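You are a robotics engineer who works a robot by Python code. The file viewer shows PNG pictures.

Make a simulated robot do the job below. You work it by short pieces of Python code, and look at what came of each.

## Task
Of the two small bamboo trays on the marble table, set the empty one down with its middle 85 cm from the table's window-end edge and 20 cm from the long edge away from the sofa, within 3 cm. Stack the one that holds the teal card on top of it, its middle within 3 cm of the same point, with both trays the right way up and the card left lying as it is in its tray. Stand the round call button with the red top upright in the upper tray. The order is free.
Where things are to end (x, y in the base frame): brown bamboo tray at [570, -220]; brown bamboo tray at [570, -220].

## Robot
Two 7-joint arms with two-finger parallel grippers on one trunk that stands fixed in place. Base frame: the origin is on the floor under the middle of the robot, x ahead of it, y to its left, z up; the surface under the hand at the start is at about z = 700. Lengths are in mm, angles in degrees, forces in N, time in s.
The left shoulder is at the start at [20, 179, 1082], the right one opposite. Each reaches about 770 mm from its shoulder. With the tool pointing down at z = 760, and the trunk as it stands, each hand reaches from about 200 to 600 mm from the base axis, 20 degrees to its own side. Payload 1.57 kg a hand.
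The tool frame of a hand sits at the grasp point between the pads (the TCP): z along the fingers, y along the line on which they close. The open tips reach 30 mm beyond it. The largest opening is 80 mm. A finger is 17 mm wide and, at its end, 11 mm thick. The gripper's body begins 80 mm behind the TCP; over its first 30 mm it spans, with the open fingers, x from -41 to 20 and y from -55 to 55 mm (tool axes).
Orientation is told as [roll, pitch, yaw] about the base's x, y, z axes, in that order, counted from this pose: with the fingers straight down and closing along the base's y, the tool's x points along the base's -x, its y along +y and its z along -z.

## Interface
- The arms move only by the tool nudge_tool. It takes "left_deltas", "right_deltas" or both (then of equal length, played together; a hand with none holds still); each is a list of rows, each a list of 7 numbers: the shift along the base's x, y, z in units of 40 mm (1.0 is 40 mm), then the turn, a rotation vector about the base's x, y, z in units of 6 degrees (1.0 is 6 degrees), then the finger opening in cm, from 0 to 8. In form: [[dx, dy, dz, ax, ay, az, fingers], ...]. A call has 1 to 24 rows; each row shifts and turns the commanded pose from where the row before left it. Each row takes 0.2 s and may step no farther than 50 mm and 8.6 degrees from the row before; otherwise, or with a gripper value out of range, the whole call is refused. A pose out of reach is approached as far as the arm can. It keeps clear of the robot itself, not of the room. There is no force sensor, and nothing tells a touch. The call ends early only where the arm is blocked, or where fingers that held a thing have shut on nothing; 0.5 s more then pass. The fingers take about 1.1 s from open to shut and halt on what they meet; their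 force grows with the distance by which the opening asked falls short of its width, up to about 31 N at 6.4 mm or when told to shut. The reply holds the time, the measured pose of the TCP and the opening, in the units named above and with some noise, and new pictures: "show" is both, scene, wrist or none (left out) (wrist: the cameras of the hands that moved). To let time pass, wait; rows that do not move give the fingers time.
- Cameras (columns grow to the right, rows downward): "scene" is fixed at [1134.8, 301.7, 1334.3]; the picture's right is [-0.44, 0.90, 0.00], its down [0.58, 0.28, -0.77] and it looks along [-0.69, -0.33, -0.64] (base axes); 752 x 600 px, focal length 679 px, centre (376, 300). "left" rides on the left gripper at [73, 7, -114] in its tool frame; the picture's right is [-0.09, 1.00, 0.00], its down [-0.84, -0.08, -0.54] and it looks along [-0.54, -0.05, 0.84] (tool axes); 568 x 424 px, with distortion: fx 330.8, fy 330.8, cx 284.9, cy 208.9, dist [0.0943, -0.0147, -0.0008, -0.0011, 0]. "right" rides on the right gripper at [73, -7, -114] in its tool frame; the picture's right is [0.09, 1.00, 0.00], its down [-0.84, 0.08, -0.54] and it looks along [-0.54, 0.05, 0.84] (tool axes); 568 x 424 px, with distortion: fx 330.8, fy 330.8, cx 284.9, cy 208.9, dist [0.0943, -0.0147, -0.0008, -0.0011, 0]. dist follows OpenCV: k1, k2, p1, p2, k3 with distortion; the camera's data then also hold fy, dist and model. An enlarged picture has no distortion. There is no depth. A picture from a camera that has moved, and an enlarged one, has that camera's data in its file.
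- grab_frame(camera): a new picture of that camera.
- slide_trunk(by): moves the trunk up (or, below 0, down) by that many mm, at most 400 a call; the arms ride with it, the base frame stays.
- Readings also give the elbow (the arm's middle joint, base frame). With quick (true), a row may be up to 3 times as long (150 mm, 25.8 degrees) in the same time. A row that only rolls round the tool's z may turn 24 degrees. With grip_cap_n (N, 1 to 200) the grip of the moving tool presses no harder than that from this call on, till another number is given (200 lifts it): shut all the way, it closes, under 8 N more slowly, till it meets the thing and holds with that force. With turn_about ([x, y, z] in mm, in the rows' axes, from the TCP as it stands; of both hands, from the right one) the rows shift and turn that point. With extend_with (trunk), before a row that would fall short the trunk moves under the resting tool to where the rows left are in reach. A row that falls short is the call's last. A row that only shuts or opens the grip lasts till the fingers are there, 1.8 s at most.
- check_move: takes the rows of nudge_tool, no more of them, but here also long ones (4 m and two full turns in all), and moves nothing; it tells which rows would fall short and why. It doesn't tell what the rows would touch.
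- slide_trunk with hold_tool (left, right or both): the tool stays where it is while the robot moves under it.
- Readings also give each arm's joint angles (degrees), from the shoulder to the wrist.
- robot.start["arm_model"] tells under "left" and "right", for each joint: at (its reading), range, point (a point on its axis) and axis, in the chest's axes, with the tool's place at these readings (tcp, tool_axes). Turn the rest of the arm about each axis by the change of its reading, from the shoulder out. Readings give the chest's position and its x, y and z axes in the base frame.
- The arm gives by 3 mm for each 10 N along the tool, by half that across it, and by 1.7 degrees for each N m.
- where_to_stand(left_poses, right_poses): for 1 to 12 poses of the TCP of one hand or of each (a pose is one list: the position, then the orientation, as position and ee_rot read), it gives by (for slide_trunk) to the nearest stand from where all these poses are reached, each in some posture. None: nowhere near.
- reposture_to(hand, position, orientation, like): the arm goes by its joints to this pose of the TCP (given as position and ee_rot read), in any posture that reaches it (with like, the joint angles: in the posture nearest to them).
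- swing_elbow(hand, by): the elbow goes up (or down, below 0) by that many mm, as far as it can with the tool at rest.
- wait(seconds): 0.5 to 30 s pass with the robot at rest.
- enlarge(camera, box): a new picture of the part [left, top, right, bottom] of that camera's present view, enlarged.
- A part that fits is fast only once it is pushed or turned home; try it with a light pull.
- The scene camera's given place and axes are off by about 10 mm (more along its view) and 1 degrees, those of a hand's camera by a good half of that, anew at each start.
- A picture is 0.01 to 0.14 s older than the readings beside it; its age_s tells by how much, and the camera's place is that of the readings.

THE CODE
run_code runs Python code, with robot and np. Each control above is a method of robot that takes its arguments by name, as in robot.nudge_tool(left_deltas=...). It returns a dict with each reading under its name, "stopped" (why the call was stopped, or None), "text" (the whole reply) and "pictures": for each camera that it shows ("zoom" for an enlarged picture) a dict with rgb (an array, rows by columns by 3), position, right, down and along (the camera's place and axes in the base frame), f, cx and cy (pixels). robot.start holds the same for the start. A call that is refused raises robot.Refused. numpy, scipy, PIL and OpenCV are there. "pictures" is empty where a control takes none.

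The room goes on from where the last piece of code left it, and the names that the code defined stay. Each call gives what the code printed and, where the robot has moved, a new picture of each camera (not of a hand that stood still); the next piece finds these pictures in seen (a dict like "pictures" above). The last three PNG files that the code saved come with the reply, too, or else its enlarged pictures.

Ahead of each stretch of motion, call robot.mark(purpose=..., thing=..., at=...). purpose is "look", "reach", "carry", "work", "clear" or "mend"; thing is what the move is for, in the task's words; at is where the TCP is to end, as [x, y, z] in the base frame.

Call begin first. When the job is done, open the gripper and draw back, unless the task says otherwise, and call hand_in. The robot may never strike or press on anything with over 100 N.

Request:
begin()

```text
The code runs in /workdir/runs/start0.
t: 0.0
left_position: [446.0, 133.4, 1016.9]
left_ee_rot: [0.0, 0.0, 0.1]
left_gripper_width: 80.0
left_joint angles: [94.0, 32.2, -67.1, 84.8, 91.3, -115.2, 53.6]
left_elbow: [278.9, 312.3, 1112.9]
right_position: [444.1, -276.9, 1004.2]
right_ee_rot: [-0.1, 0.0, 0.0]
right_gripper_width: 79.7
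right_joint angles: [92.1, 50.4, -66.5, 83.7, -91.5, 115.2, -146.7]
right_elbow: [225.4, -386.9, 1100.3]
trunk travel left (down, up): [-135.0, 435.0]
chest position: [0.2, 0.7, 1082.2]
chest axes: [[1.0, 0.0, 0.0], [0.0, 1.0, 0.0], [0.0, 0.0, 1.0]]
at 0 s; pictures: scene, right, left
```

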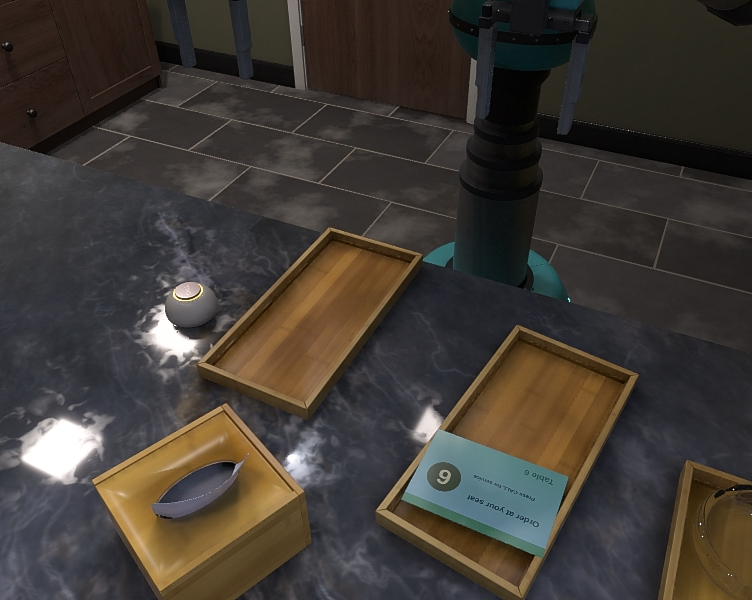

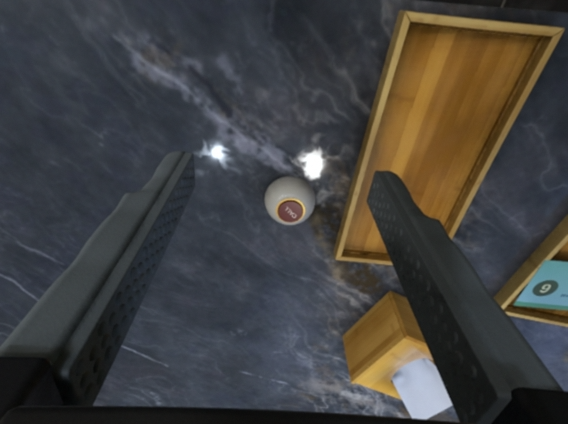

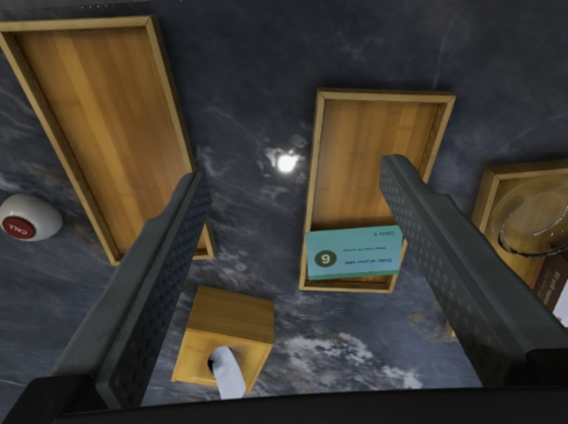

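```python
from PIL import Image
import cv2
S=robot.start
print(S.keys())
for k,v in S['pictures'].items():
    print(k,{a:(b if a!='rgb' else b.shape) for a,b in v.items()})
print(S['arm_model'])
z1=robot.enlarge(camera='scene',box=[150,200,450,440])
z2=robot.enlarge(camera='scene',box=[350,310,700,600])
z3=robot.enlarge(camera='scene',box=[140,260,250,348])
print({a:(b if a!='rgb' else b.shape) for a,b in z1['pictures']['zoom'].items()})
```

```text
dict_keys(['stopped', 'text', 't', 'left_position', 'left_ee_rot', 'left_gripper_width', 'left_joint angles', 'left_elbow', 'right_position', 'right_ee_rot', 'right_gripper_width', 'right_joint angles', 'right_elbow', 'trunk travel left (down, up)', 'chest position', 'chest axes', 'pictures', 'arm_model'])
scene {'position': array([1134.8,  301.7, 1334.3]), 'right': array([-0.4362,  0.8999,  0.    ]), 'down': array([ 0.5775,  0.2799, -0.7669]), 'along': array([-0.6901, -0.3345, -0.6418]), 'f': 679.0, 'cx': 376.0, 'cy': 300.0, 'age_s': 0.066, 'rgb': (600, 752, 3)}
right {'position': array([ 370.4, -284. , 1119.4]), 'right': array([-0.0917,  0.9958, -0.001 ]), 'down': array([0.8356, 0.0775, 0.5438]), 'along': array([ 0.5416,  0.049 , -0.8392]), 'f': 330.8, 'cx': 284.9, 'cy': 208.9, 'fy': 330.8, 'dist': array([ 0.0943, -0.0147, -0.0008, -0.0011,  0.    ]), 'model': 'radial', 'age_s': 0.034, 'rgb': (424, 568, 3)}
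left {'position': array([ 374. ,  141. , 1131.5]), 'right': array([ 9.100e-02,  9.958e-01, -3.000e-04]), 'down': array([ 0.8369, -0.0763,  0.5421]), 'along': array([ 0.5397, -0.0496, -0.8404]), 'f': 330.8, 'cx': 284.9, 'cy': 208.9, 'fy': 330.8, 'dist': array([ 0.0943, -0.0147, -0.0008, -0.0011,  0.    ]), 'model': 'radial', 'age_s': 0.047, 'rgb': (424, 568, 3)}
{'left': {'at': [93.97, 32.2, -67.14, 84.79, 91.29, -115.17, 53.63], 'range': [[-66.0, 170.0], [-23.0, 147.0], [-147.0, 147.0], [2.0, 144.0], [-164.0, 164.0], [-115.0, 115.0], [-172.0, 172.0]], 'point': [[20.0, 113.2, 0.0], [20.0, 179.2, 0.0], [93.7, 225.8, 5.1], [278.9, 312.3, 29.0], [347.8, 266.7, 66.1], [446.1, 133.6, 143.8], [446.0, 133.6, 88.8]], 'axis': [[0.0, -1.0, 0.0], [-0.0692, 0.0, 0.9976], [-0.8442, -0.5329, -0.0586], [0.2703, -0.3287, -0.9049], [-0.5377, 0.7281, -0.4251], [-0.8045, -0.5939, 0.0004], [0.0004, 0.0001, 1.0]], 'slides': [False, False, False, False, False, False, False], 'tcp': [446.0, 133.6, -66.2], 'tool_axes': [[-1.0, -0.0011, 0.0004], [-0.0011, 1.0, -0.0001], [-0.0004, -0.0001, -1.0]]}, 'right': {'at': [92.15, 50.39, -66.49, 83.72, -91.48, 115.16, -146.73], 'range': [[-66.0, 170.0], [-23.0, 147.0], [-147.0, 147.0], [2.0, 144.0], [-164.0, 164.0], [-115.0, 115.0], [-172.0, 172.0]], 'point': [[20.0, -113.2, 0.0], [20.0, -179.2, 0.0], [75.7, -246.5, 2.1], [225.1, -387.0, 19.0], [306.0, -367.7, 54.9], [444.2, -276.9, 132.6], [444.3, -276.9, 77.6]], 'axis': [[0.0, -1.0, 0.0], [0.0374, 0.0, -0.9993], [0.6372, -0.7703, 0.0239], [-0.3414, -0.2543, 0.9049], [0.7565, 0.497, 0.4251], [-0.5488, 0.836, -0.0007], [0.0003, -0.0006, -1.0]], 'slides': [False, False, False, False, False, False, False], 'tcp': [444.3, -277.0, -77.4], 'tool_axes': [[-1.0, -0.0002, -0.0003], [-0.0002, 1.0, -0.0006], [0.0003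, -0.0006, -1.0]]}}
{'position': array([1134.8,  301.7, 1334.3]), 'right': array([-0.4362,  0.8999,  0.    ]), 'down': array([ 0.5775,  0.2799, -0.7669]), 'along': array([-0.6901, -0.3345, -0.6418]), 'f': 1697.5, 'cx': 566.0, 'cy': 250.0, 'age_s': 0.066, 'rgb': (600, 752, 3)}
at 0 s; pictures: 002_zoom.png, 003_zoom.png, 004_zoom.png
```

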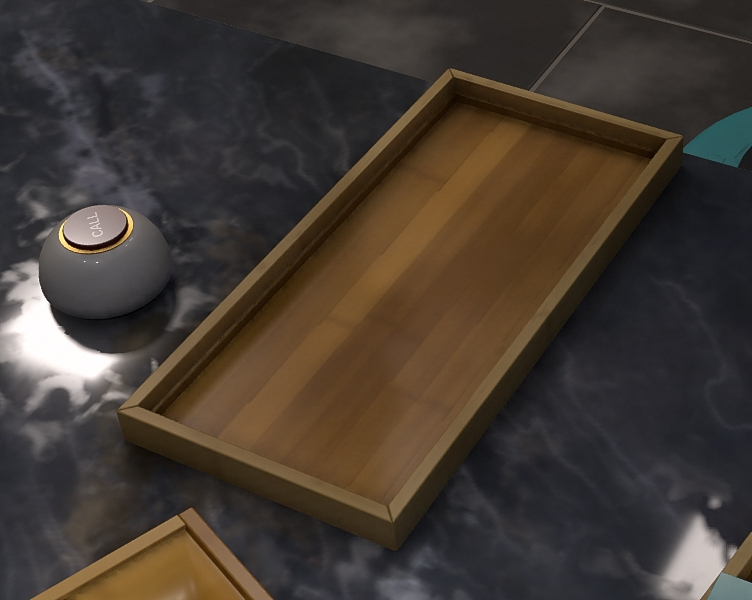

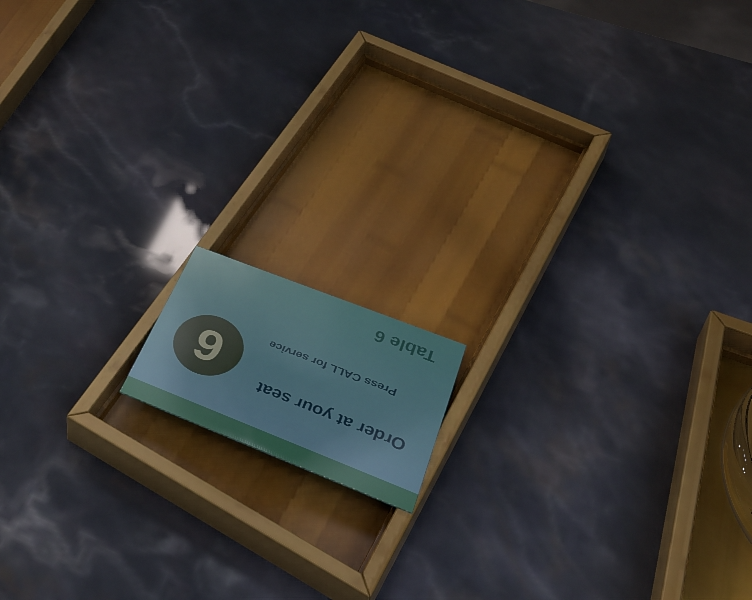

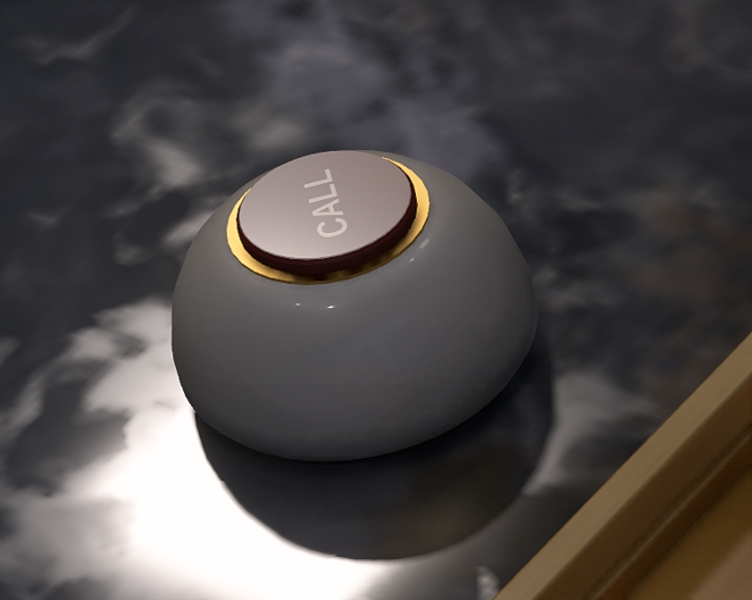

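```python
Zs1=z1['pictures']['zoom'];Zs2=z2['pictures']['zoom'];Zs3=z3['pictures']['zoom']
Zl1=robot.enlarge(camera='left',box=[270,70,490,310])['pictures']['zoom']
Zl2=robot.enlarge(camera='left',box=[0,0,300,290])['pictures']['zoom']
Zr1=robot.enlarge(camera='right',box=[250,0,568,290])['pictures']['zoom']
for Z in (Zl1,Zl2,Zr1): print({a:(b if a!='rgb' else b.shape) for a,b in Z.items()})
```

```text
{'position': array([ 374. ,  141. , 1131.5]), 'right': array([ 9.100e-02,  9.958e-01, -3.000e-04]), 'down': array([ 0.8369, -0.0763,  0.5421]), 'along': array([ 0.5397, -0.0496, -0.8404]), 'f': 588.1, 'cx': 120.2, 'cy': 242.8, 'age_s': 0.047, 'rgb': (421, 568, 3)}
{'position': array([ 374. ,  141. , 1131.5]), 'right': array([ 9.100e-02,  9.958e-01, -3.000e-04]), 'down': array([ 0.8369, -0.0763,  0.5421]), 'along': array([ 0.5397, -0.0496, -0.8404]), 'f': 492.9, 'cx': 419.6, 'cy': 300.9, 'age_s': 0.047, 'rgb': (421, 568, 3)}
{'position': array([ 370.4, -284. , 1119.4]), 'right': array([-0.0917,  0.9958, -0.001 ]), 'down': array([0.8356, 0.0775, 0.5438]), 'along': array([ 0.5416,  0.049 , -0.8392]), 'f': 493.5, 'cx': 147.7, 'cy': 300.8, 'age_s': 0.034, 'rgb': (421, 568, 3)}
at 0 s; pictures: 005_zoom.png, 006_zoom.png, 007_zoom.png
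```

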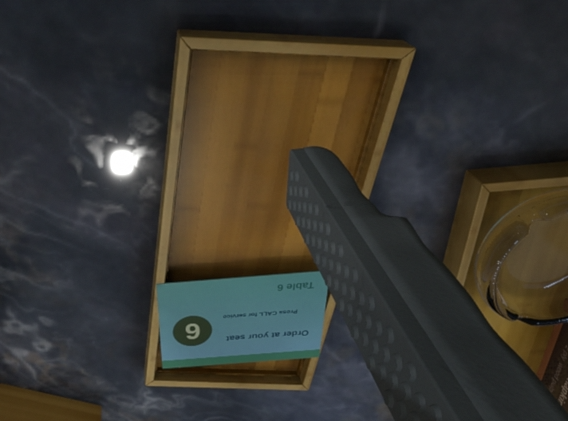

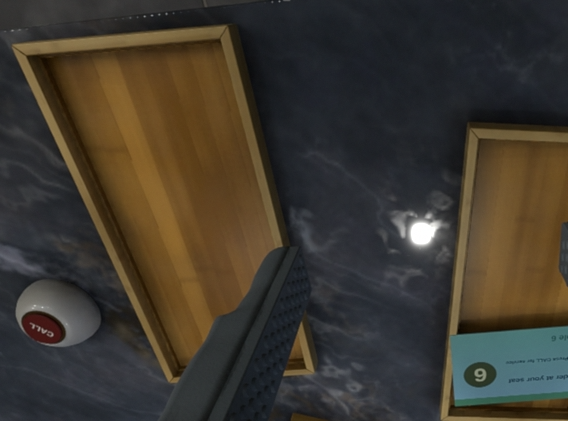

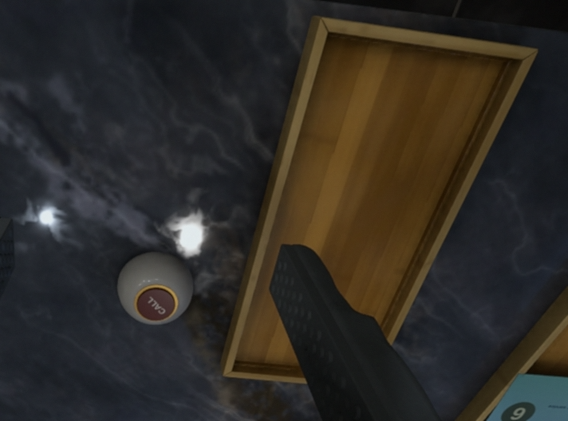

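```python
def ray(P,u,v):
    x=(u-P['cx'])/P['f']; y=(v-P['cy'])/P.get('fy',P['f'])
    if 'dist' in P:
        K=np.array([[P['f'],0,P['cx']],[0,P['fy'],P['cy']],[0,0,1]])
        x,y=cv2.undistortPoints(np.array([[[u,v]]],float),K,np.array(P['dist']))[0,0]
    d=P['along']+x*P['right']+y*P['down']
    return np.array(P['position'],float),d/np.linalg.norm(d)
def onz(P,u,v,z):
    o,d=ray(P,u,v); return o+d*(z-o[2])/d[2]
def tri(*obs):
    A=np.zeros((3,3));b=np.zeros(3);R=[]
    for P,u,v in obs:
        o,d=ray(P,u,v);M=np.eye(3)-np.outer(d,d);A+=M;b+=M@o;R.append((o,M))
    p=np.linalg.solve(A,b)
    return p.round(1),[round(float(np.linalg.norm(M@(p-o))),1) for o,M in R]
def proj(P,p):
    q=np.array(p,float)-P['position'];c=np.array([q@P['right'],q@P['down'],q@P['along']])
    if 'dist' in P:
        K=np.array([[P['f'],0,P['cx']],[0,P['fy'],P['cy']],[0,0,1]])
        return cv2.projectPoints(c[None],np.zeros(3),np.zeros(3),K,np.array(P['dist']))[0][0,0]
    return np.array([P['cx']+P['f']*c[0]/c[2],P['cy']+P['f']*c[1]/c[2]])
np.set_printoptions(suppress=True,precision=2)
obs={
'A near -y':[(Zs1,450,69),(Zl2,12,45),(Zr1,319,17)],
'A near +y':[(Zs1,683,136),(Zl2,228,26),(Zr1,538,49)],
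'A far -y':[(Zs1,118,411),(Zl2,171,382),(Zr1,223,376)],
'A far +y':[(Zs1,393,522),(Zl2,314,373)],
'B near -y':[(Zs2,361,31),(Zl1,179,35)],
'B near +y':[(Zs2,611,133),(Zl1,416,47)],
'B far -y':[(Zs2,67,415),(Zl1,145,386)],
'B far +y':[(Zs2,370,593),(Zl1,309,390)],
'card near -y':[(Zs2,197,247),(Zl1,157,284)],
'card near +y':[(Zs2,465,345),(Zl1,327,270)],
'card far -y':[(Zs2,121,391),(Zl1,162,368)],
'card far +y':[(Zs2,413,512),(Zl1,319,357)],
'btn top':[(Zs3,326,204),(Zl2,41,329),(Zr1,156,305)],
}
for k,o in obs.items(): print(k,*tri(*o), tri(*o[1:]) if len(o)>2 else '')
```

```text
A near -y [ 378.4 -156.7  736.3] [12.0, 7.0, 10.6] (array([ 382.7, -163.2,  722. ]), [2.2, 2.2])
A near +y [382.2   2.7 736.1] [12.6, 5.2, 11.3] (array([386.5,  -0.3, 721.7]), [0.9, 0.9])
A far -y [ 704.3 -163.6  732.2] [9.6, 7.1, 11.5] (array([ 721.3, -170.4,  716.2]), [1.4, 1.4])
A far +y [704.    2.4 739.5] [2.4, 2.4] 
B near -y [467.7 175.8 744.9] [6.1, 6.1] 
B near +y [489.9 330.9 741.8] [7.4, 7.4] 
B far -y [788.4 129.8 737.5] [3.5, 3.5] 
B far +y [810.3 286.2 736. ] [4.3, 4.3] 
card near -y [667.5 148.3 740.3] [3.8, 3.8] 
card near +y [667.6 290.6 738.5] [6.3, 6.3] 
card far -y [765.5 147.5 738.4] [4.0, 4.0] 
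card far +y [766.3 292.1 737.5] [5.2, 5.2] 
btn top [ 609.8 -245.2  753.8] [8.7, 7.0, 9.7] (array([ 621.7, -253.8,  740.1]), [2.2, 2.2])
at 0 s; pictures: none, as the robot has not moved
```

```python
Zf1=robot.enlarge(camera='scene',box=[155,0,280,100])['pictures']['zoom']
Zf2=robot.enlarge(camera='scene',box=[460,45,585,145])['pictures']['zoom']
Zc=robot.enlarge(camera='scene',box=[365,415,595,600])['pictures']['zoom']
```

```text
at 0 s; pictures: 008_zoom.png, 009_zoom.png, 010_zoom.png
```

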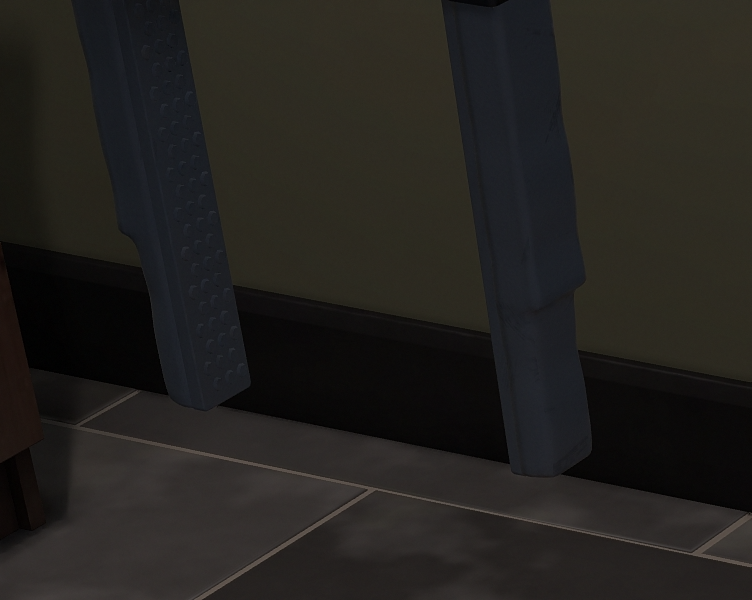

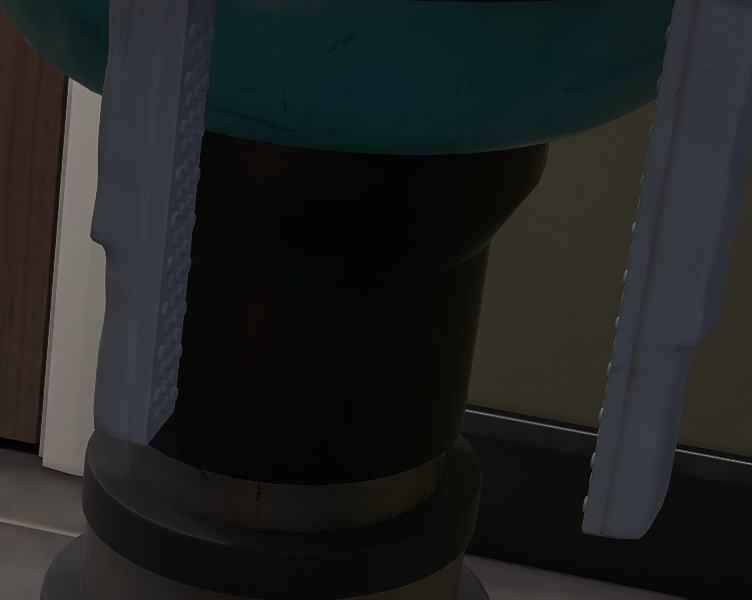

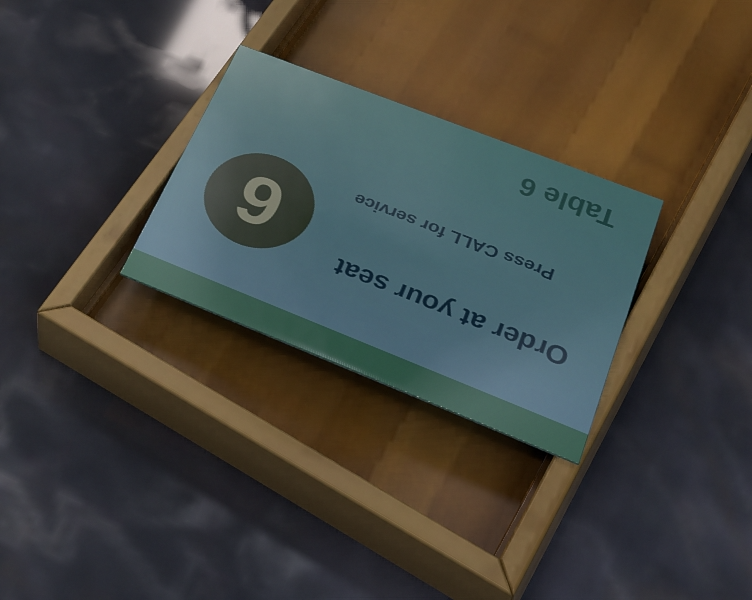

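```python
Zlf=robot.enlarge(camera='left',box=[160,120,440,260])['pictures']['zoom']
Zrf=robot.enlarge(camera='right',box=[150,120,430,260])['pictures']['zoom']
def sv(P,name,k=2,g=1.0):
    a=(255*(P['rgb']/255.)**g).astype(np.uint8)
    im=Image.fromarray(a); im=im.resize((im.width*k,im.height*k),Image.BICUBIC); im.save(name)
sv(Zlf,'a.png',2,0.6); sv(Zrf,'b.png',2,0.6)
for h,Z,Zs in (('left',Zlf,Zf2),('right',Zrf,Zf1)):
    p=np.array(S[h+'_position'])
    for sy in(-1,1):
        for sx in (-1,1):
            q=p+[sx*8.5,sy*40,-30]
            print(h,sx,sy,proj(Z,q)*2,proj(Zs,q))
```

```text
left -1 -1 [149.06 311.43] [111.47 505.62]
left 1 -1 [181.33 437.61] [ 81.28 542.34]
left -1 1 [844.48 252.64] [526.07 591.04]
left 1 1 [838.47 385.19] [501.41 630.45]
right -1 -1 [208.61 260.83] [213.1  468.86]
right 1 -1 [214.62 391.66] [165.48 495.69]
right -1 1 [898.22 319.68] [507.91 531.08]
right 1 1 [866.44 444.25] [462.77 559.54]
at 0 s; pictures: a.png, b.png
```

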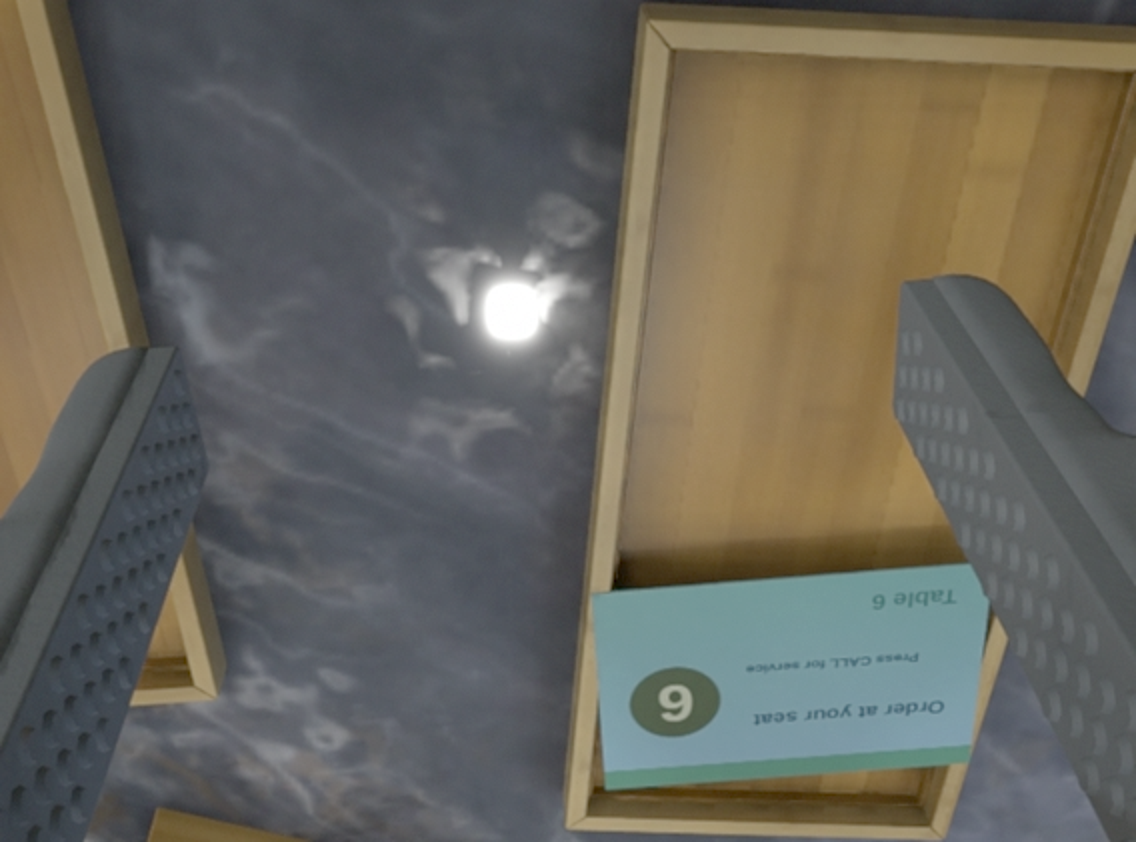

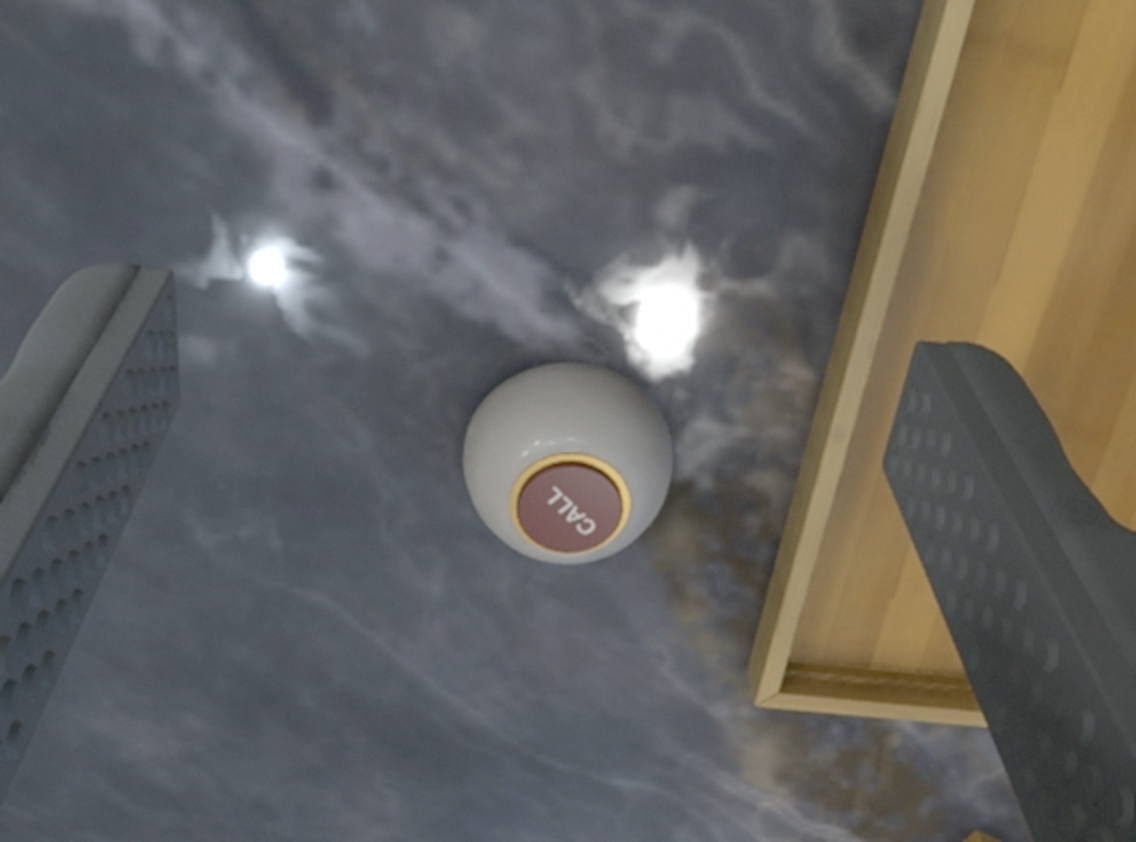

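```python
from scipy.spatial.transform import Rotation as Rot
from scipy.optimize import least_squares
for Z in (Zs1,Zs2,Zs3,Zf1,Zf2,Zc): Z['cam']='scene'
for Z in (Zl1,Zl2,Zlf): Z['cam']='left'
for Z in (Zr1,Zrf): Z['cam']='right'
for k in S['pictures']: S['pictures'][k]['cam']=k
def corr(P,e):
    M=np.array([P['right'],P['down'],P['along']]).T
    M2=M@Rot.from_rotvec(np.radians(e[3:6])).as_matrix()
    Q=dict(P);Q['position']=P['position']+M@e[:3];Q['right'],Q['down'],Q['along']=M2.T
    return Q
pl=np.array(S['left_position']);pr=np.array(S['right_position'])
fing=[(Zlf,176/2,347/2,pl,-1,-1),(Zlf,208/2,470/2,pl,1,-1),(Zlf,902/2,282/2,pl,-1,1),(Zlf,893/2,411/2,pl,1,1),
(Zrf,173/2,270/2,pr,-1,-1),(Zrf,180/2,402/2,pr,1,-1),(Zrf,917/2,341/2,pr,-1,1),(Zrf,882/2,466/2,pr,1,1),
(Zf1,207,409,pr,1,-1),(Zf1,250,384,pr,-1,-1),(Zf1,512,474,pr,1,1),
(Zf2,147,444,pl,1,-1),(Zf2,174,409,pl,-1,-1),(Zf2,583,533,pl,1,1)]
sg={'near -y':(-1,-1),'near +y':(-1,1),'far -y':(1,-1),'far +y':(1,1)}
def corner(t,s):
    x,y,a,L,W,z=t;a=np.radians(a);c,sn=np.cos(a),np.sin(a)
    return np.array([x+c*s[0]*L/2-sn*s[1]*W/2,y+sn*s[0]*L/2+c*s[1]*W/2,z])
def unpack(x):
    return {'scene':x[0:6],'left':x[6:12],'right':x[12:18]},{'A':x[18:24],'B':x[24:30],'card':x[30:36]},x[36:39],x[39:42]
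def res(x):
    E,T,b,f=unpack(x);r=[]
    r+=list(E['scene']/[10,10,15,1,1,1]);r+=list(E['left']/[5,5,7,.6,.6,.6]);r+=list(E['right']/[5,5,7,.6,.6,.6])
    r+=list((f-[8.2,40,30])/[.5,.7,.7])
    for P,u,v,p,sx,sy in fing:
        r+=list((proj(corr(P,E[P['cam']]),p+[sx*f[0],sy*f[1],-f[2]])-[u,v])/(4 if P['cam']=='scene' else 1.5))
    for k,o in obs.items():
        n,rest=k.split(' ',1)
        p=b if n=='btn' else corner(T[n],sg[rest])
        for P,u,v in o: r+=list((proj(corr(P,E[P['cam']]),p)-[u,v])/(1.5 if P['cam']=='scene' else 1))
    return np.array(r)
x0=np.r_[np.zeros(18),550,-85,0,330,165,722,640,230,-8,330,165,722,720,220,0,100,148,722,620,-250,740,8.2,40,30]
sol=least_squares(res,x0);E,T,b,f=unpack(sol.x)
print(E,T,b,f,sol.cost);print(sol.fun.round(1))
print(np.sqrt(np.diag(np.linalg.inv(sol.jac.T@sol.jac))))
```

```text
{'scene': array([-4.71,  0.47,  5.95, -1.05, -0.59,  0.39]), 'left': array([-5.68, -2.81,  3.02,  0.37,  0.29,  0.33]), 'right': array([-1.01, -2.27,  8.36,  0.11,  0.73, -0.41])} {'A': array([546.33, -84.7 ,  -0.92, 328.82, 160.18, 719.73]), 'B': array([644.66, 225.5 ,  -8.12, 329.06, 160.47, 720.66]), 'card': array([724.29, 214.28,   0.15,  99.14, 145.99, 721.37])} [ 615.28 -249.94  739.26] [ 8.19 40.88 29.84] 16.055395092828743
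[-0.5  0.   0.4 -1.1 -0.6  0.4 -1.1 -0.6  0.4  0.6  0.5  0.5 -0.2 -0.5
  1.2  0.2  1.2 -0.7 -0.   1.3 -0.2  0.2 -0.  -0.3 -0.2 -0.2  0.2 -0.1
  0.2  0.1  0.1 -0.1  0.4 -0.2 -0.3 -0.1 -0.3 -0.2  0.6  0.5  0.3  0.3
  0.1 -0.1 -0.   0.4 -0.3  0.4 -0.5 -0.8 -0.2  0.6 -0.1  1.   0.4 -0.1
  0.5 -0.6 -0.4 -0.4 -0.4 -0.2  0.  -1.8  0.4  0.3  0.   0.5  0.4  0.5
  0.1 -0.9 -0.9  0.8  0.3  0.4 -0.  -0.8 -0.3  0.5 -0.8 -0.  -0.5  0.2
  1.  -0.5  0.3 -0.3 -0.3 -0.7  0.1 -0.2  0.2  1.6  0.1  0.1  0.4  0.9
  0.1 -0.9 -0.3 -0.3 -0.6  0.  -0.1  0.4  0.1 -0.4 -0. ]
[3.02 2.43 2.16 0.17 0.19 0.1  0.39 0.61 0.98 0.16 0.11 0.15 0.69 0.78
 1.12 0.23 0.23 0.16 0.85 0.86 0.17 1.01 0.63 1.45 1.17 0.7  0.17 1.18
 0.76 1.4  1.35 0.76 0.25 0.76 0.72 1.4  0.91 1.23 1.4  0.13 0.22 0.69]
at 0 s; pictures: none, as the robot has not moved
```

```python
def C(P): return corr(P,E[P['cam']])
def zoom(cam,box):
    Z=robot.enlarge(camera=cam,box=[int(v) for v in box])['pictures']['zoom'];Z['cam']=cam;return Z
Za=zoom('scene',[190,335,315,435]);Zb=zoom('scene',[305,215,430,315]);Zd=zoom('scene',[505,310,650,426])
sv(Za,'a.png',2,.6);sv(Zb,'b.png',2,.6);sv(Zd,'c.png',2,.6)
```

```text
at 0 s; pictures: a.png, b.png, c.png
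```

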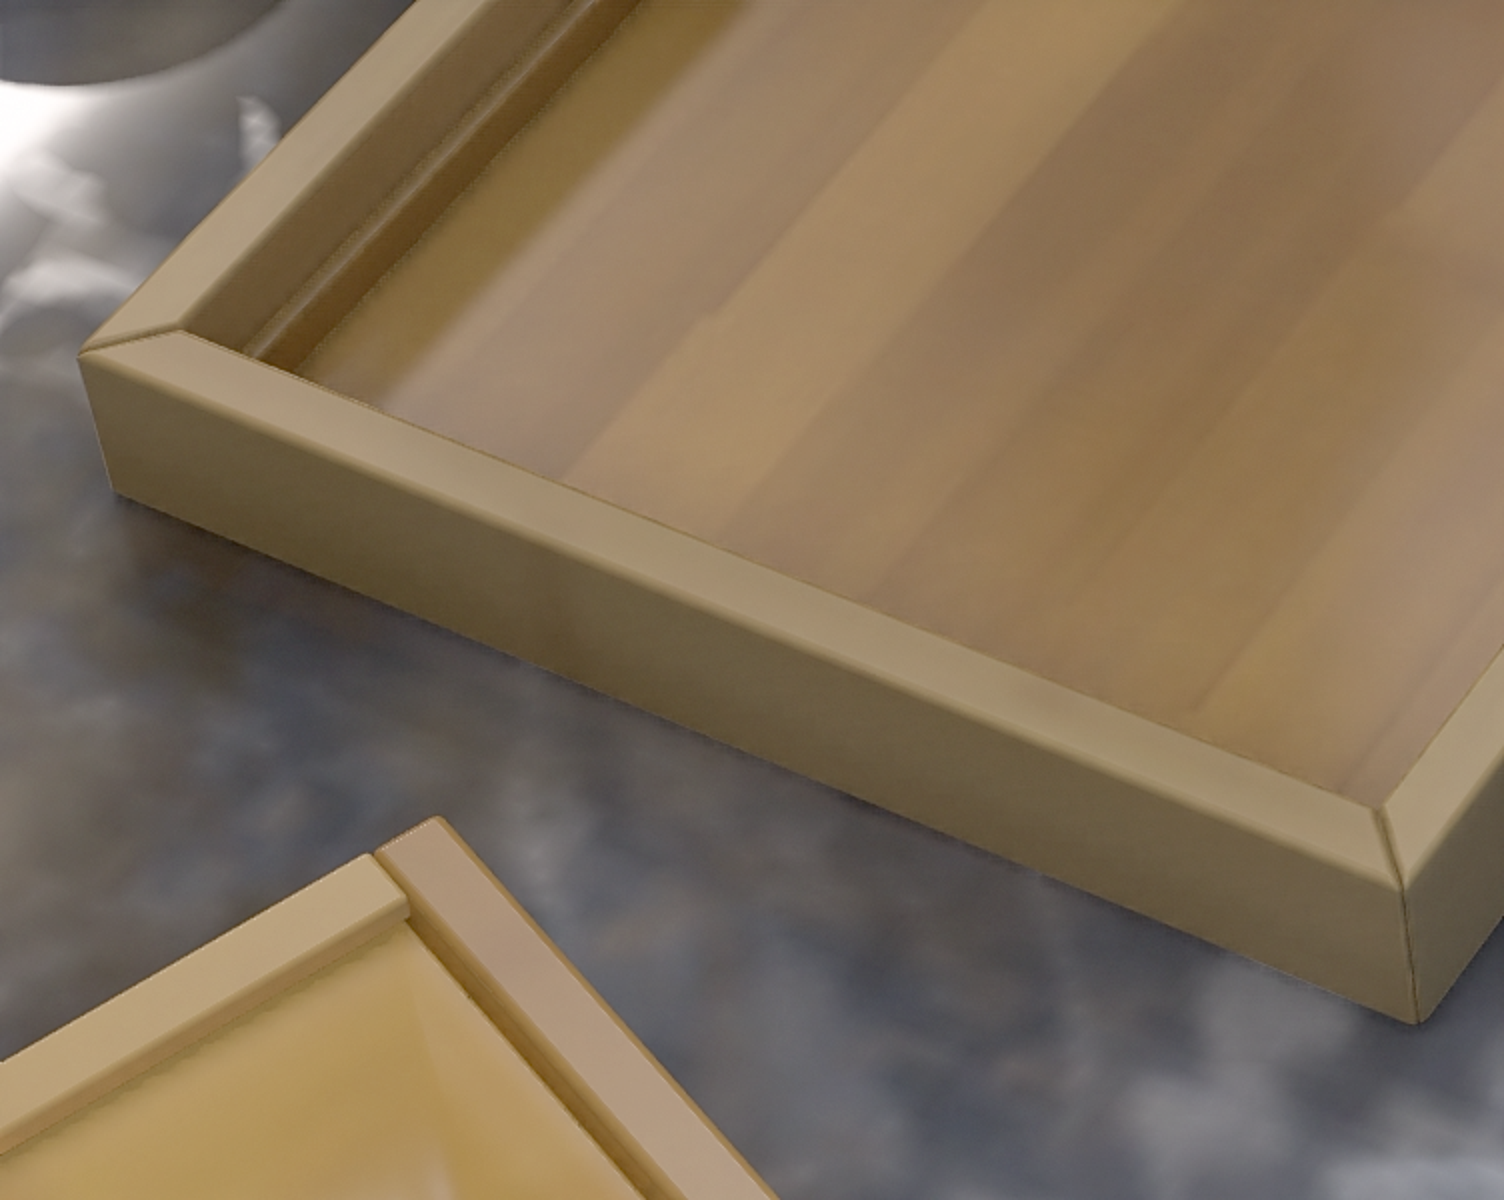

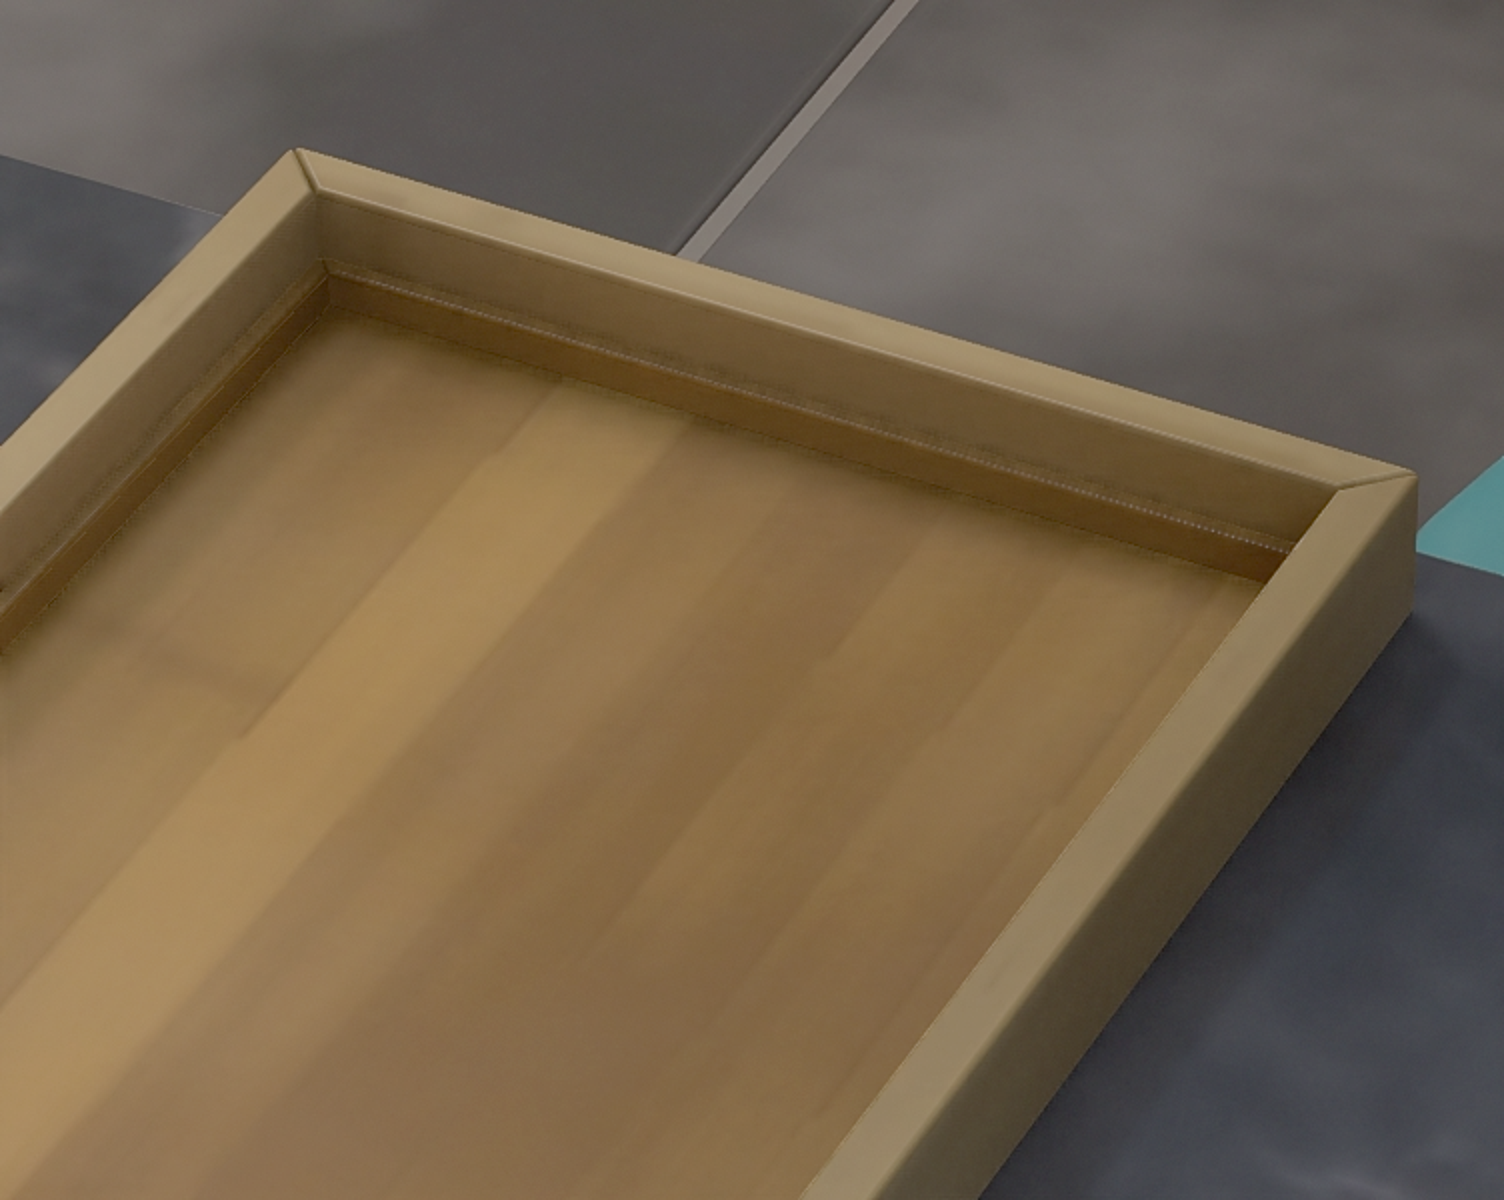

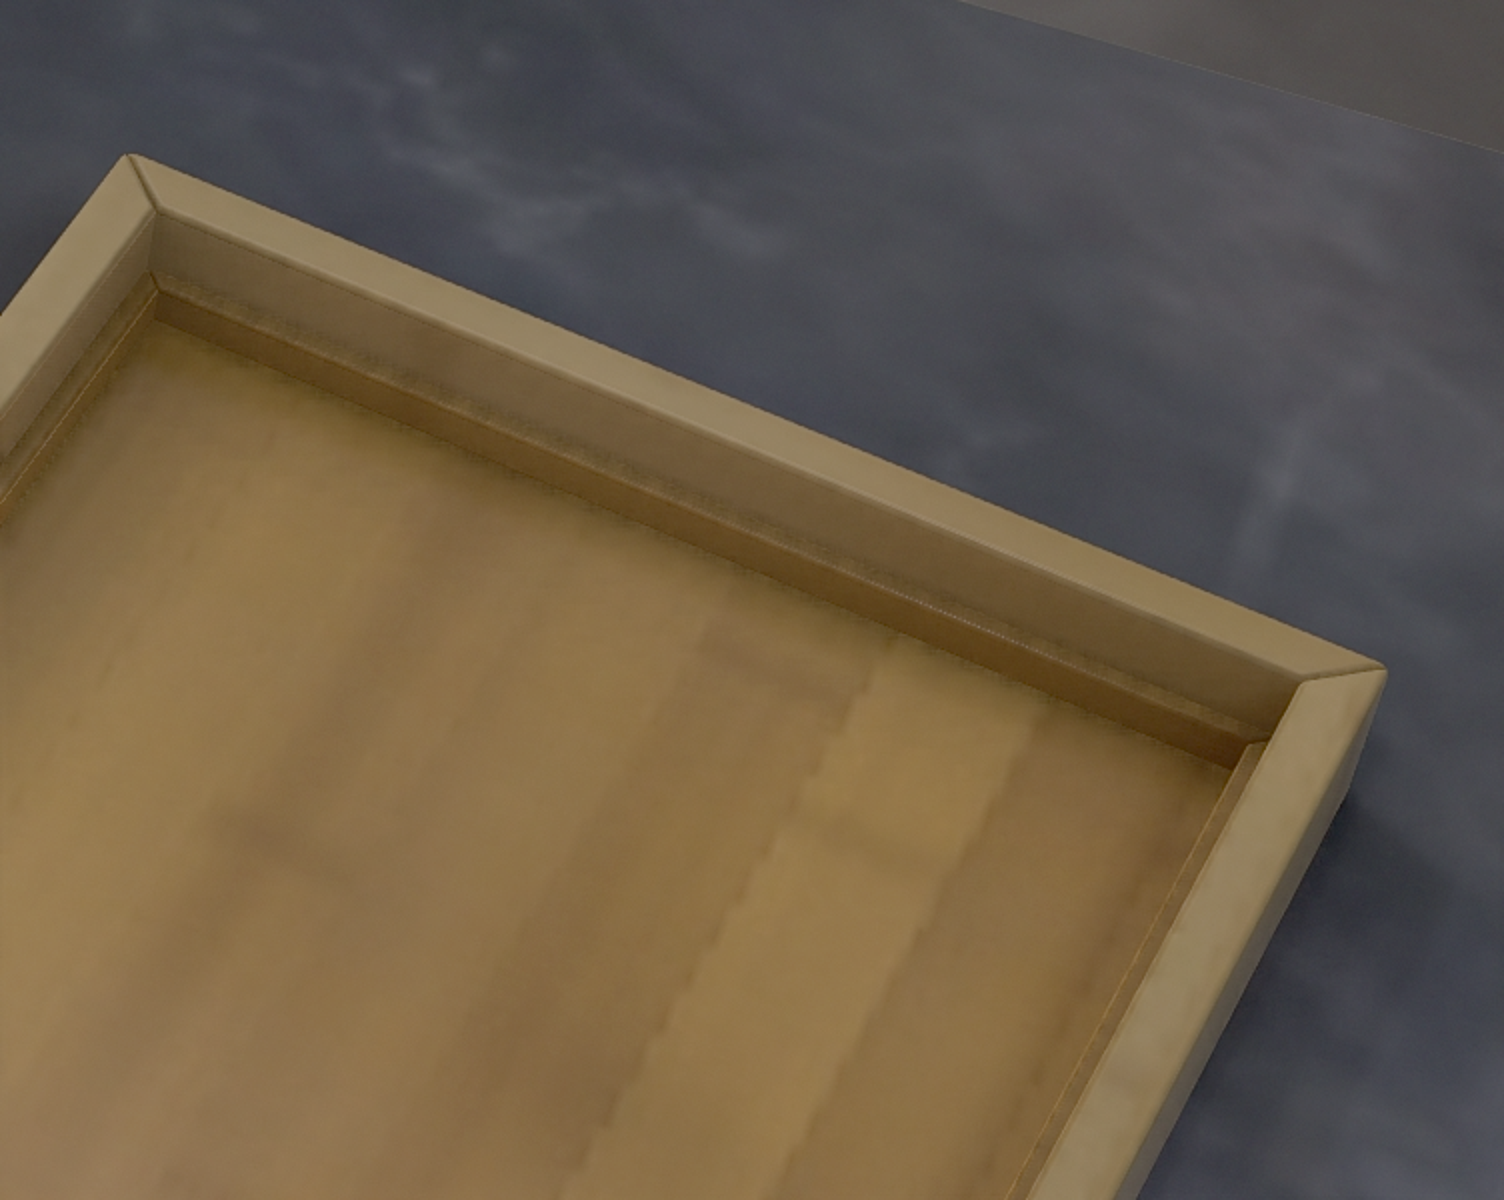

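```python
def zat(P,u,v,xy):
    o,d=ray(P,u,v);t=(np.array(xy[:2])-o[:2])@d[:2]/(d[:2]@d[:2]);return o+t*d
zt=720
for Z,top,bot in ((Za,(79,354),(114,490)),(Za,(1403,887),(1419,1024)),(Zb,(1417,474),(1413,611))):
    p=onz(C(Z),top[0]/2,top[1]/2,zt);print(p,zat(C(Z),bot[0]/2,bot[1]/2,p))
print('inner',onz(C(Za),184/2,331/2,zt),onz(C(Za),1381/2,810/2,zt))
p0=onz(C(Zb),297/2,148/2,zt);p=onz(C(Zb),317/2,194/2,zt);print(p0,p)
q=zat(C(Zb),324/2,259/2,p);print('ledge',q);q2=onz(C(Zb),328/2,272/2,q[2]);print(q2,zat(C(Zb),331/2,305/2,q2))
p0=onz(C(Zd),130/2,153/2,zt);p=onz(C(Zd),157/2,210/2,zt);print(p0,p)
q=zat(C(Zd),151/2,272/2,p);print('ledge',q);q2=onz(C(Zd),159/2,289/2,q[2]);print(q2,zat(C(Zd),156/2,320/2,q2))
Sc=C(S['pictures']['scene']);Sl=C(S['pictures']['left']);Sr=C(S['pictures']['right'])
print('table edge',onz(C(Zb),0,155/2,700),onz(C(Zd),960/2,0,700),onz(Sc,0,142,700))
print('box',tri((Sc,225,403),(Sl,186,328),(Sr,405,335)),tri((Sc,304,491),(Sl,274,343)),tri((Sc,93,481),(Sl,171,380),(Sr,352,381)))
print('third tray',tri((Sc,686,461),(Sl,485,168)),onz(Sc,660,598,720))
# button silhouette
sil=[(Zs3,u,v) for u,v in [(171,330),(176,285),(195,240),(225,203),(180,378),(200,415),(240,445),(320,461),(400,450),(470,417),(520,365),(537,310),(527,260),(495,210),(450,175)]]
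sil+=[(Zrf,u/2,v/2) for u,v in [(463,462),(673,462),(568,363),(568,564),(490,393),(646,393),(490,530),(645,530)]]
import matplotlib; matplotlib.use('Agg')
```

```text
[ 709.91 -167.42  720.  ] [ 710.01 -167.51  699.43]
[712.26  -7.55 720.  ] [712.3   -7.6  699.31]
[383.01  -1.8  720.  ] [382.93  -1.6  698.52]
inner [ 702.56 -159.58  720.  ] [704.83 -14.41 720.  ]
[ 380.37 -161.42  720.  ] [ 388.35 -154.03  720.  ]
ledge [ 388.17 -153.74  709.66]
[ 390.49 -151.87  709.66] [ 390.43 -151.78  704.38]
[470.53 169.76 720.  ] [479.19 175.93 720.  ]
ledge [479.08 176.51 709.34]
[481.63 178.33 709.34] [481.58 178.63 703.95]
table edge [ 374.12 -211.88  700.  ] [372.57 256.71 700.  ] [ 375.07 -903.87  700.  ]
box (array([789.2, -55.1, 786.6]), [1.0, 1.5, 1.4]) (array([843.7,  74.6, 786.4]), [1.7, 1.7]) (array([ 919.4, -111.1,  785.6]), [1.2, 0.5, 1.6])
third tray (array([596.4, 392.6, 713.4]), [4.5, 4.5]) [765.05 393.96 720.  ]
Traceback (most recent call last):
  File "code8", line 19, in <module>
    import matplotlib; matplotlib.use('Agg')
    ^^^^^^^^^^^^^^^^^
ModuleNotFoundError: No module named 'matplotlib'
at 0 s; pictures: none, as the robot has not moved
```

```python
for z in range(698,741,3):
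    rr=[np.linalg.norm(onz(C(P),u,v,z)[:2]-b[:2]) for P,u,v in sil]
    print(z,np.round(rr,0), round(min(rr),1))
```

```text
698 [43. 50. 58. 64. 37. 34. 33. 31. 31. 31. 32. 36. 41. 50. 59. 37. 38. 32.
 51. 34. 34. 46. 46.] 30.6
701 [41. 47. 54. 60. 36. 35. 35. 34. 34. 34. 34. 36. 39. 47. 55. 37. 38. 34.
 49. 35. 35. 44. 45.] 33.8
704 [39. 44. 51. 57. 36. 36. 37. 37. 37. 37. 36. 36. 38. 44. 52. 36. 37. 35.
 47. 36. 36. 42. 43.] 35.3
707 [38. 42. 48. 53. 36. 37. 39. 40. 41. 40. 38. 36. 37. 42. 49. 36. 37. 37.
 45. 37. 37. 41. 41.] 36.0
710 [37. 40. 45. 49. 36. 39. 41. 44. 44. 43. 40. 37. 36. 40. 45. 36. 36. 38.
 43. 38. 38. 39. 40.] 35.9
713 [36. 37. 42. 46. 37. 40. 44. 47. 48. 46. 42. 38. 36. 37. 42. 36. 36. 40.
 41. 39. 39. 37. 38.] 35.7
716 [35. 36. 39. 42. 38. 42. 47. 50. 51. 49. 45. 40. 36. 36. 39. 36. 36. 41.
 39. 40. 40. 36. 36.] 35.2
719 [35. 34. 36. 39. 39. 45. 50. 54. 54. 53. 48. 42. 36. 34. 36. 36. 36. 43.
 36. 41. 41. 35. 35.] 34.1
722 [35. 33. 33. 35. 41. 47. 53. 57. 58. 56. 50. 43. 37. 33. 34. 36. 36. 45.
 34. 42. 42. 33. 33.] 32.9
725 [36. 32. 31. 32. 43. 50. 55. 60. 61. 59. 53. 46. 38. 32. 31. 36. 36. 46.
 32. 44. 43. 32. 32.] 31.1
728 [37. 32. 29. 29. 45. 52. 59. 64. 65. 62. 56. 48. 39. 32. 29. 36. 36. 48.
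 30. 45. 44. 31. 31.] 28.9
731 [38. 32. 28. 26. 47. 55. 62. 67. 68. 66. 59. 50. 41. 32. 27. 37. 36. 49.
 28. 46. 45. 30. 29.] 26.4
734 [40. 32. 27. 24. 50. 58. 65. 70. 72. 69. 62. 53. 43. 32. 26. 37. 37. 51.
 26. 47. 47. 29. 28.] 23.8
737 [42. 33. 26. 22. 52. 61. 68. 74. 75. 72. 65. 56. 45. 33. 25. 38. 37. 52.
 24. 49. 48. 28. 27.] 21.6
740 [44. 35. 26. 20. 55. 64. 71. 77. 78. 76. 69. 59. 47. 35. 25. 39. 38. 54.
 21. 50. 49. 27. 26.] 19.9
at 0 s; pictures: none, as the robot has not moved
```

```python
AM=S['arm_model']
R0=np.diag([-1.,1,-1])
def Rm(rpy): return Rot.from_euler('xyz',rpy,degrees=True)
def fk(h,q,cz):
    m=AM[h];R=np.eye(3);t=np.zeros(3);pts=[]
    for i in range(7):
        p=np.array(m['point'][i]);a=np.array(m['axis'][i]);a=a/np.linalg.norm(a)
        pts.append(R@p+t+[0,0,cz])
        Ri=Rot.from_rotvec(a*np.radians(q[i]-m['at'][i])).as_matrix()
        t=R@(p-Ri@p)+t;R=R@Ri
    return R@np.array(m['tcp'])+t+[0,0,cz],R@np.array(m['tool_axes']).T,pts
for q4 in (2,10,20,30,40,50):
    q=list(AM['left']['at']);q[3]=q4;p,R,pts=fk('left',q,0);print(q4,np.linalg.norm(pts[5]-pts[1]))
def wd(h,p,rpy,cz=948):
    w=np.array(p)+Rm(rpy).apply([0,0,210]);return round(float(np.linalg.norm(w-[20,179 if h=='left' else -179,cz])))
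def loc(t,lx,ly):
    a=np.radians(t[2]);return np.array([t[0]+np.cos(a)*lx-np.sin(a)*ly,t[1]+np.sin(a)*lx+np.cos(a)*ly])
def grip(xy,zlow,tilt,yaw,back=4):
    # pad point 'back' mm from the tip lies over xy; lowest tip corner at zlow
    rpy=[0,-tilt,yaw];d=Rm(rpy).apply([0,0,-1])
    tip=np.r_[np.array(xy)+d[:2]*back,zlow+8.5*np.sin(np.radians(abs(tilt)))]
    return tip-30*d,rpy
TT=np.array([570,-220,0])
for tilt in (0,10,20,25,30,35,40,45,50):
    print(tilt,'L A',wd('left',*grip(loc(T['A'],0,76),710,tilt,-1)),'L tgt',wd('left',*grip(loc(TT,0,76),710,tilt,0)),'L B',wd('left',*grip(loc(T['B'],0,76),710,tilt,-8)),
      'R B',wd('right',*grip(loc(T['B'],0,-76),710,tilt,-8)),'R B-50',wd('right',*grip(loc(T['B'],-50,-76),710,tilt,-8)),'R btn',wd('right',*grip(b[:2],702,tilt,0)),'R btn in B',wd('right',*grip(loc(T['B'],-100,0),706,tilt,38)))
for tilt in (25,30,35):
    ps=[list(np.r_[grip(loc(t,0,76),710,tilt,t[2])]) for t in (T['A'],TT,T['B'])]
    print(robot.where_to_stand(left_poses=[[float(v) for v in p] for p in ps])['text'])
```

```text
2 560.9032076740715
10 562.809672293643
20 561.343093930276
30 555.6111102588762
40 545.657557461494
50 531.5585784631634
0 L A 560 L tgt 638 L B 647 R B 697 R B-50 657 R btn 600 R btn in B 672
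10 L A 521 L tgt 603 L B 608 R B 664 R B-50 626 R btn 559 R btn in B 631
20 L A 484 L tgt 570 L B 571 R B 633 R B-50 596 R btn 520 R btn in B 591
25 L A 467 L tgt 554 L B 554 R B 619 R B-50 583 R btn 501 R btn in B 573
30 L A 450 L tgt 540 L B 537 R B 606 R B-50 570 R btn 484 R btn in B 555
35 L A 435 L tgt 527 L B 522 R B 594 R B-50 559 R btn 467 R btn in B 538
40 L A 422 L tgt 515 L B 508 R B 583 R B-50 549 R btn 453 R btn in B 523
45 L A 410 L tgt 505 L B 496 R B 574 R B-50 541 R btn 440 R btn in B 509
50 L A 400 L tgt 497 L B 486 R B 566 R B-50 534 R btn 429 R btn in B 498
by: None
by: None
by: -100.0
at 0 s; pictures: scene
```

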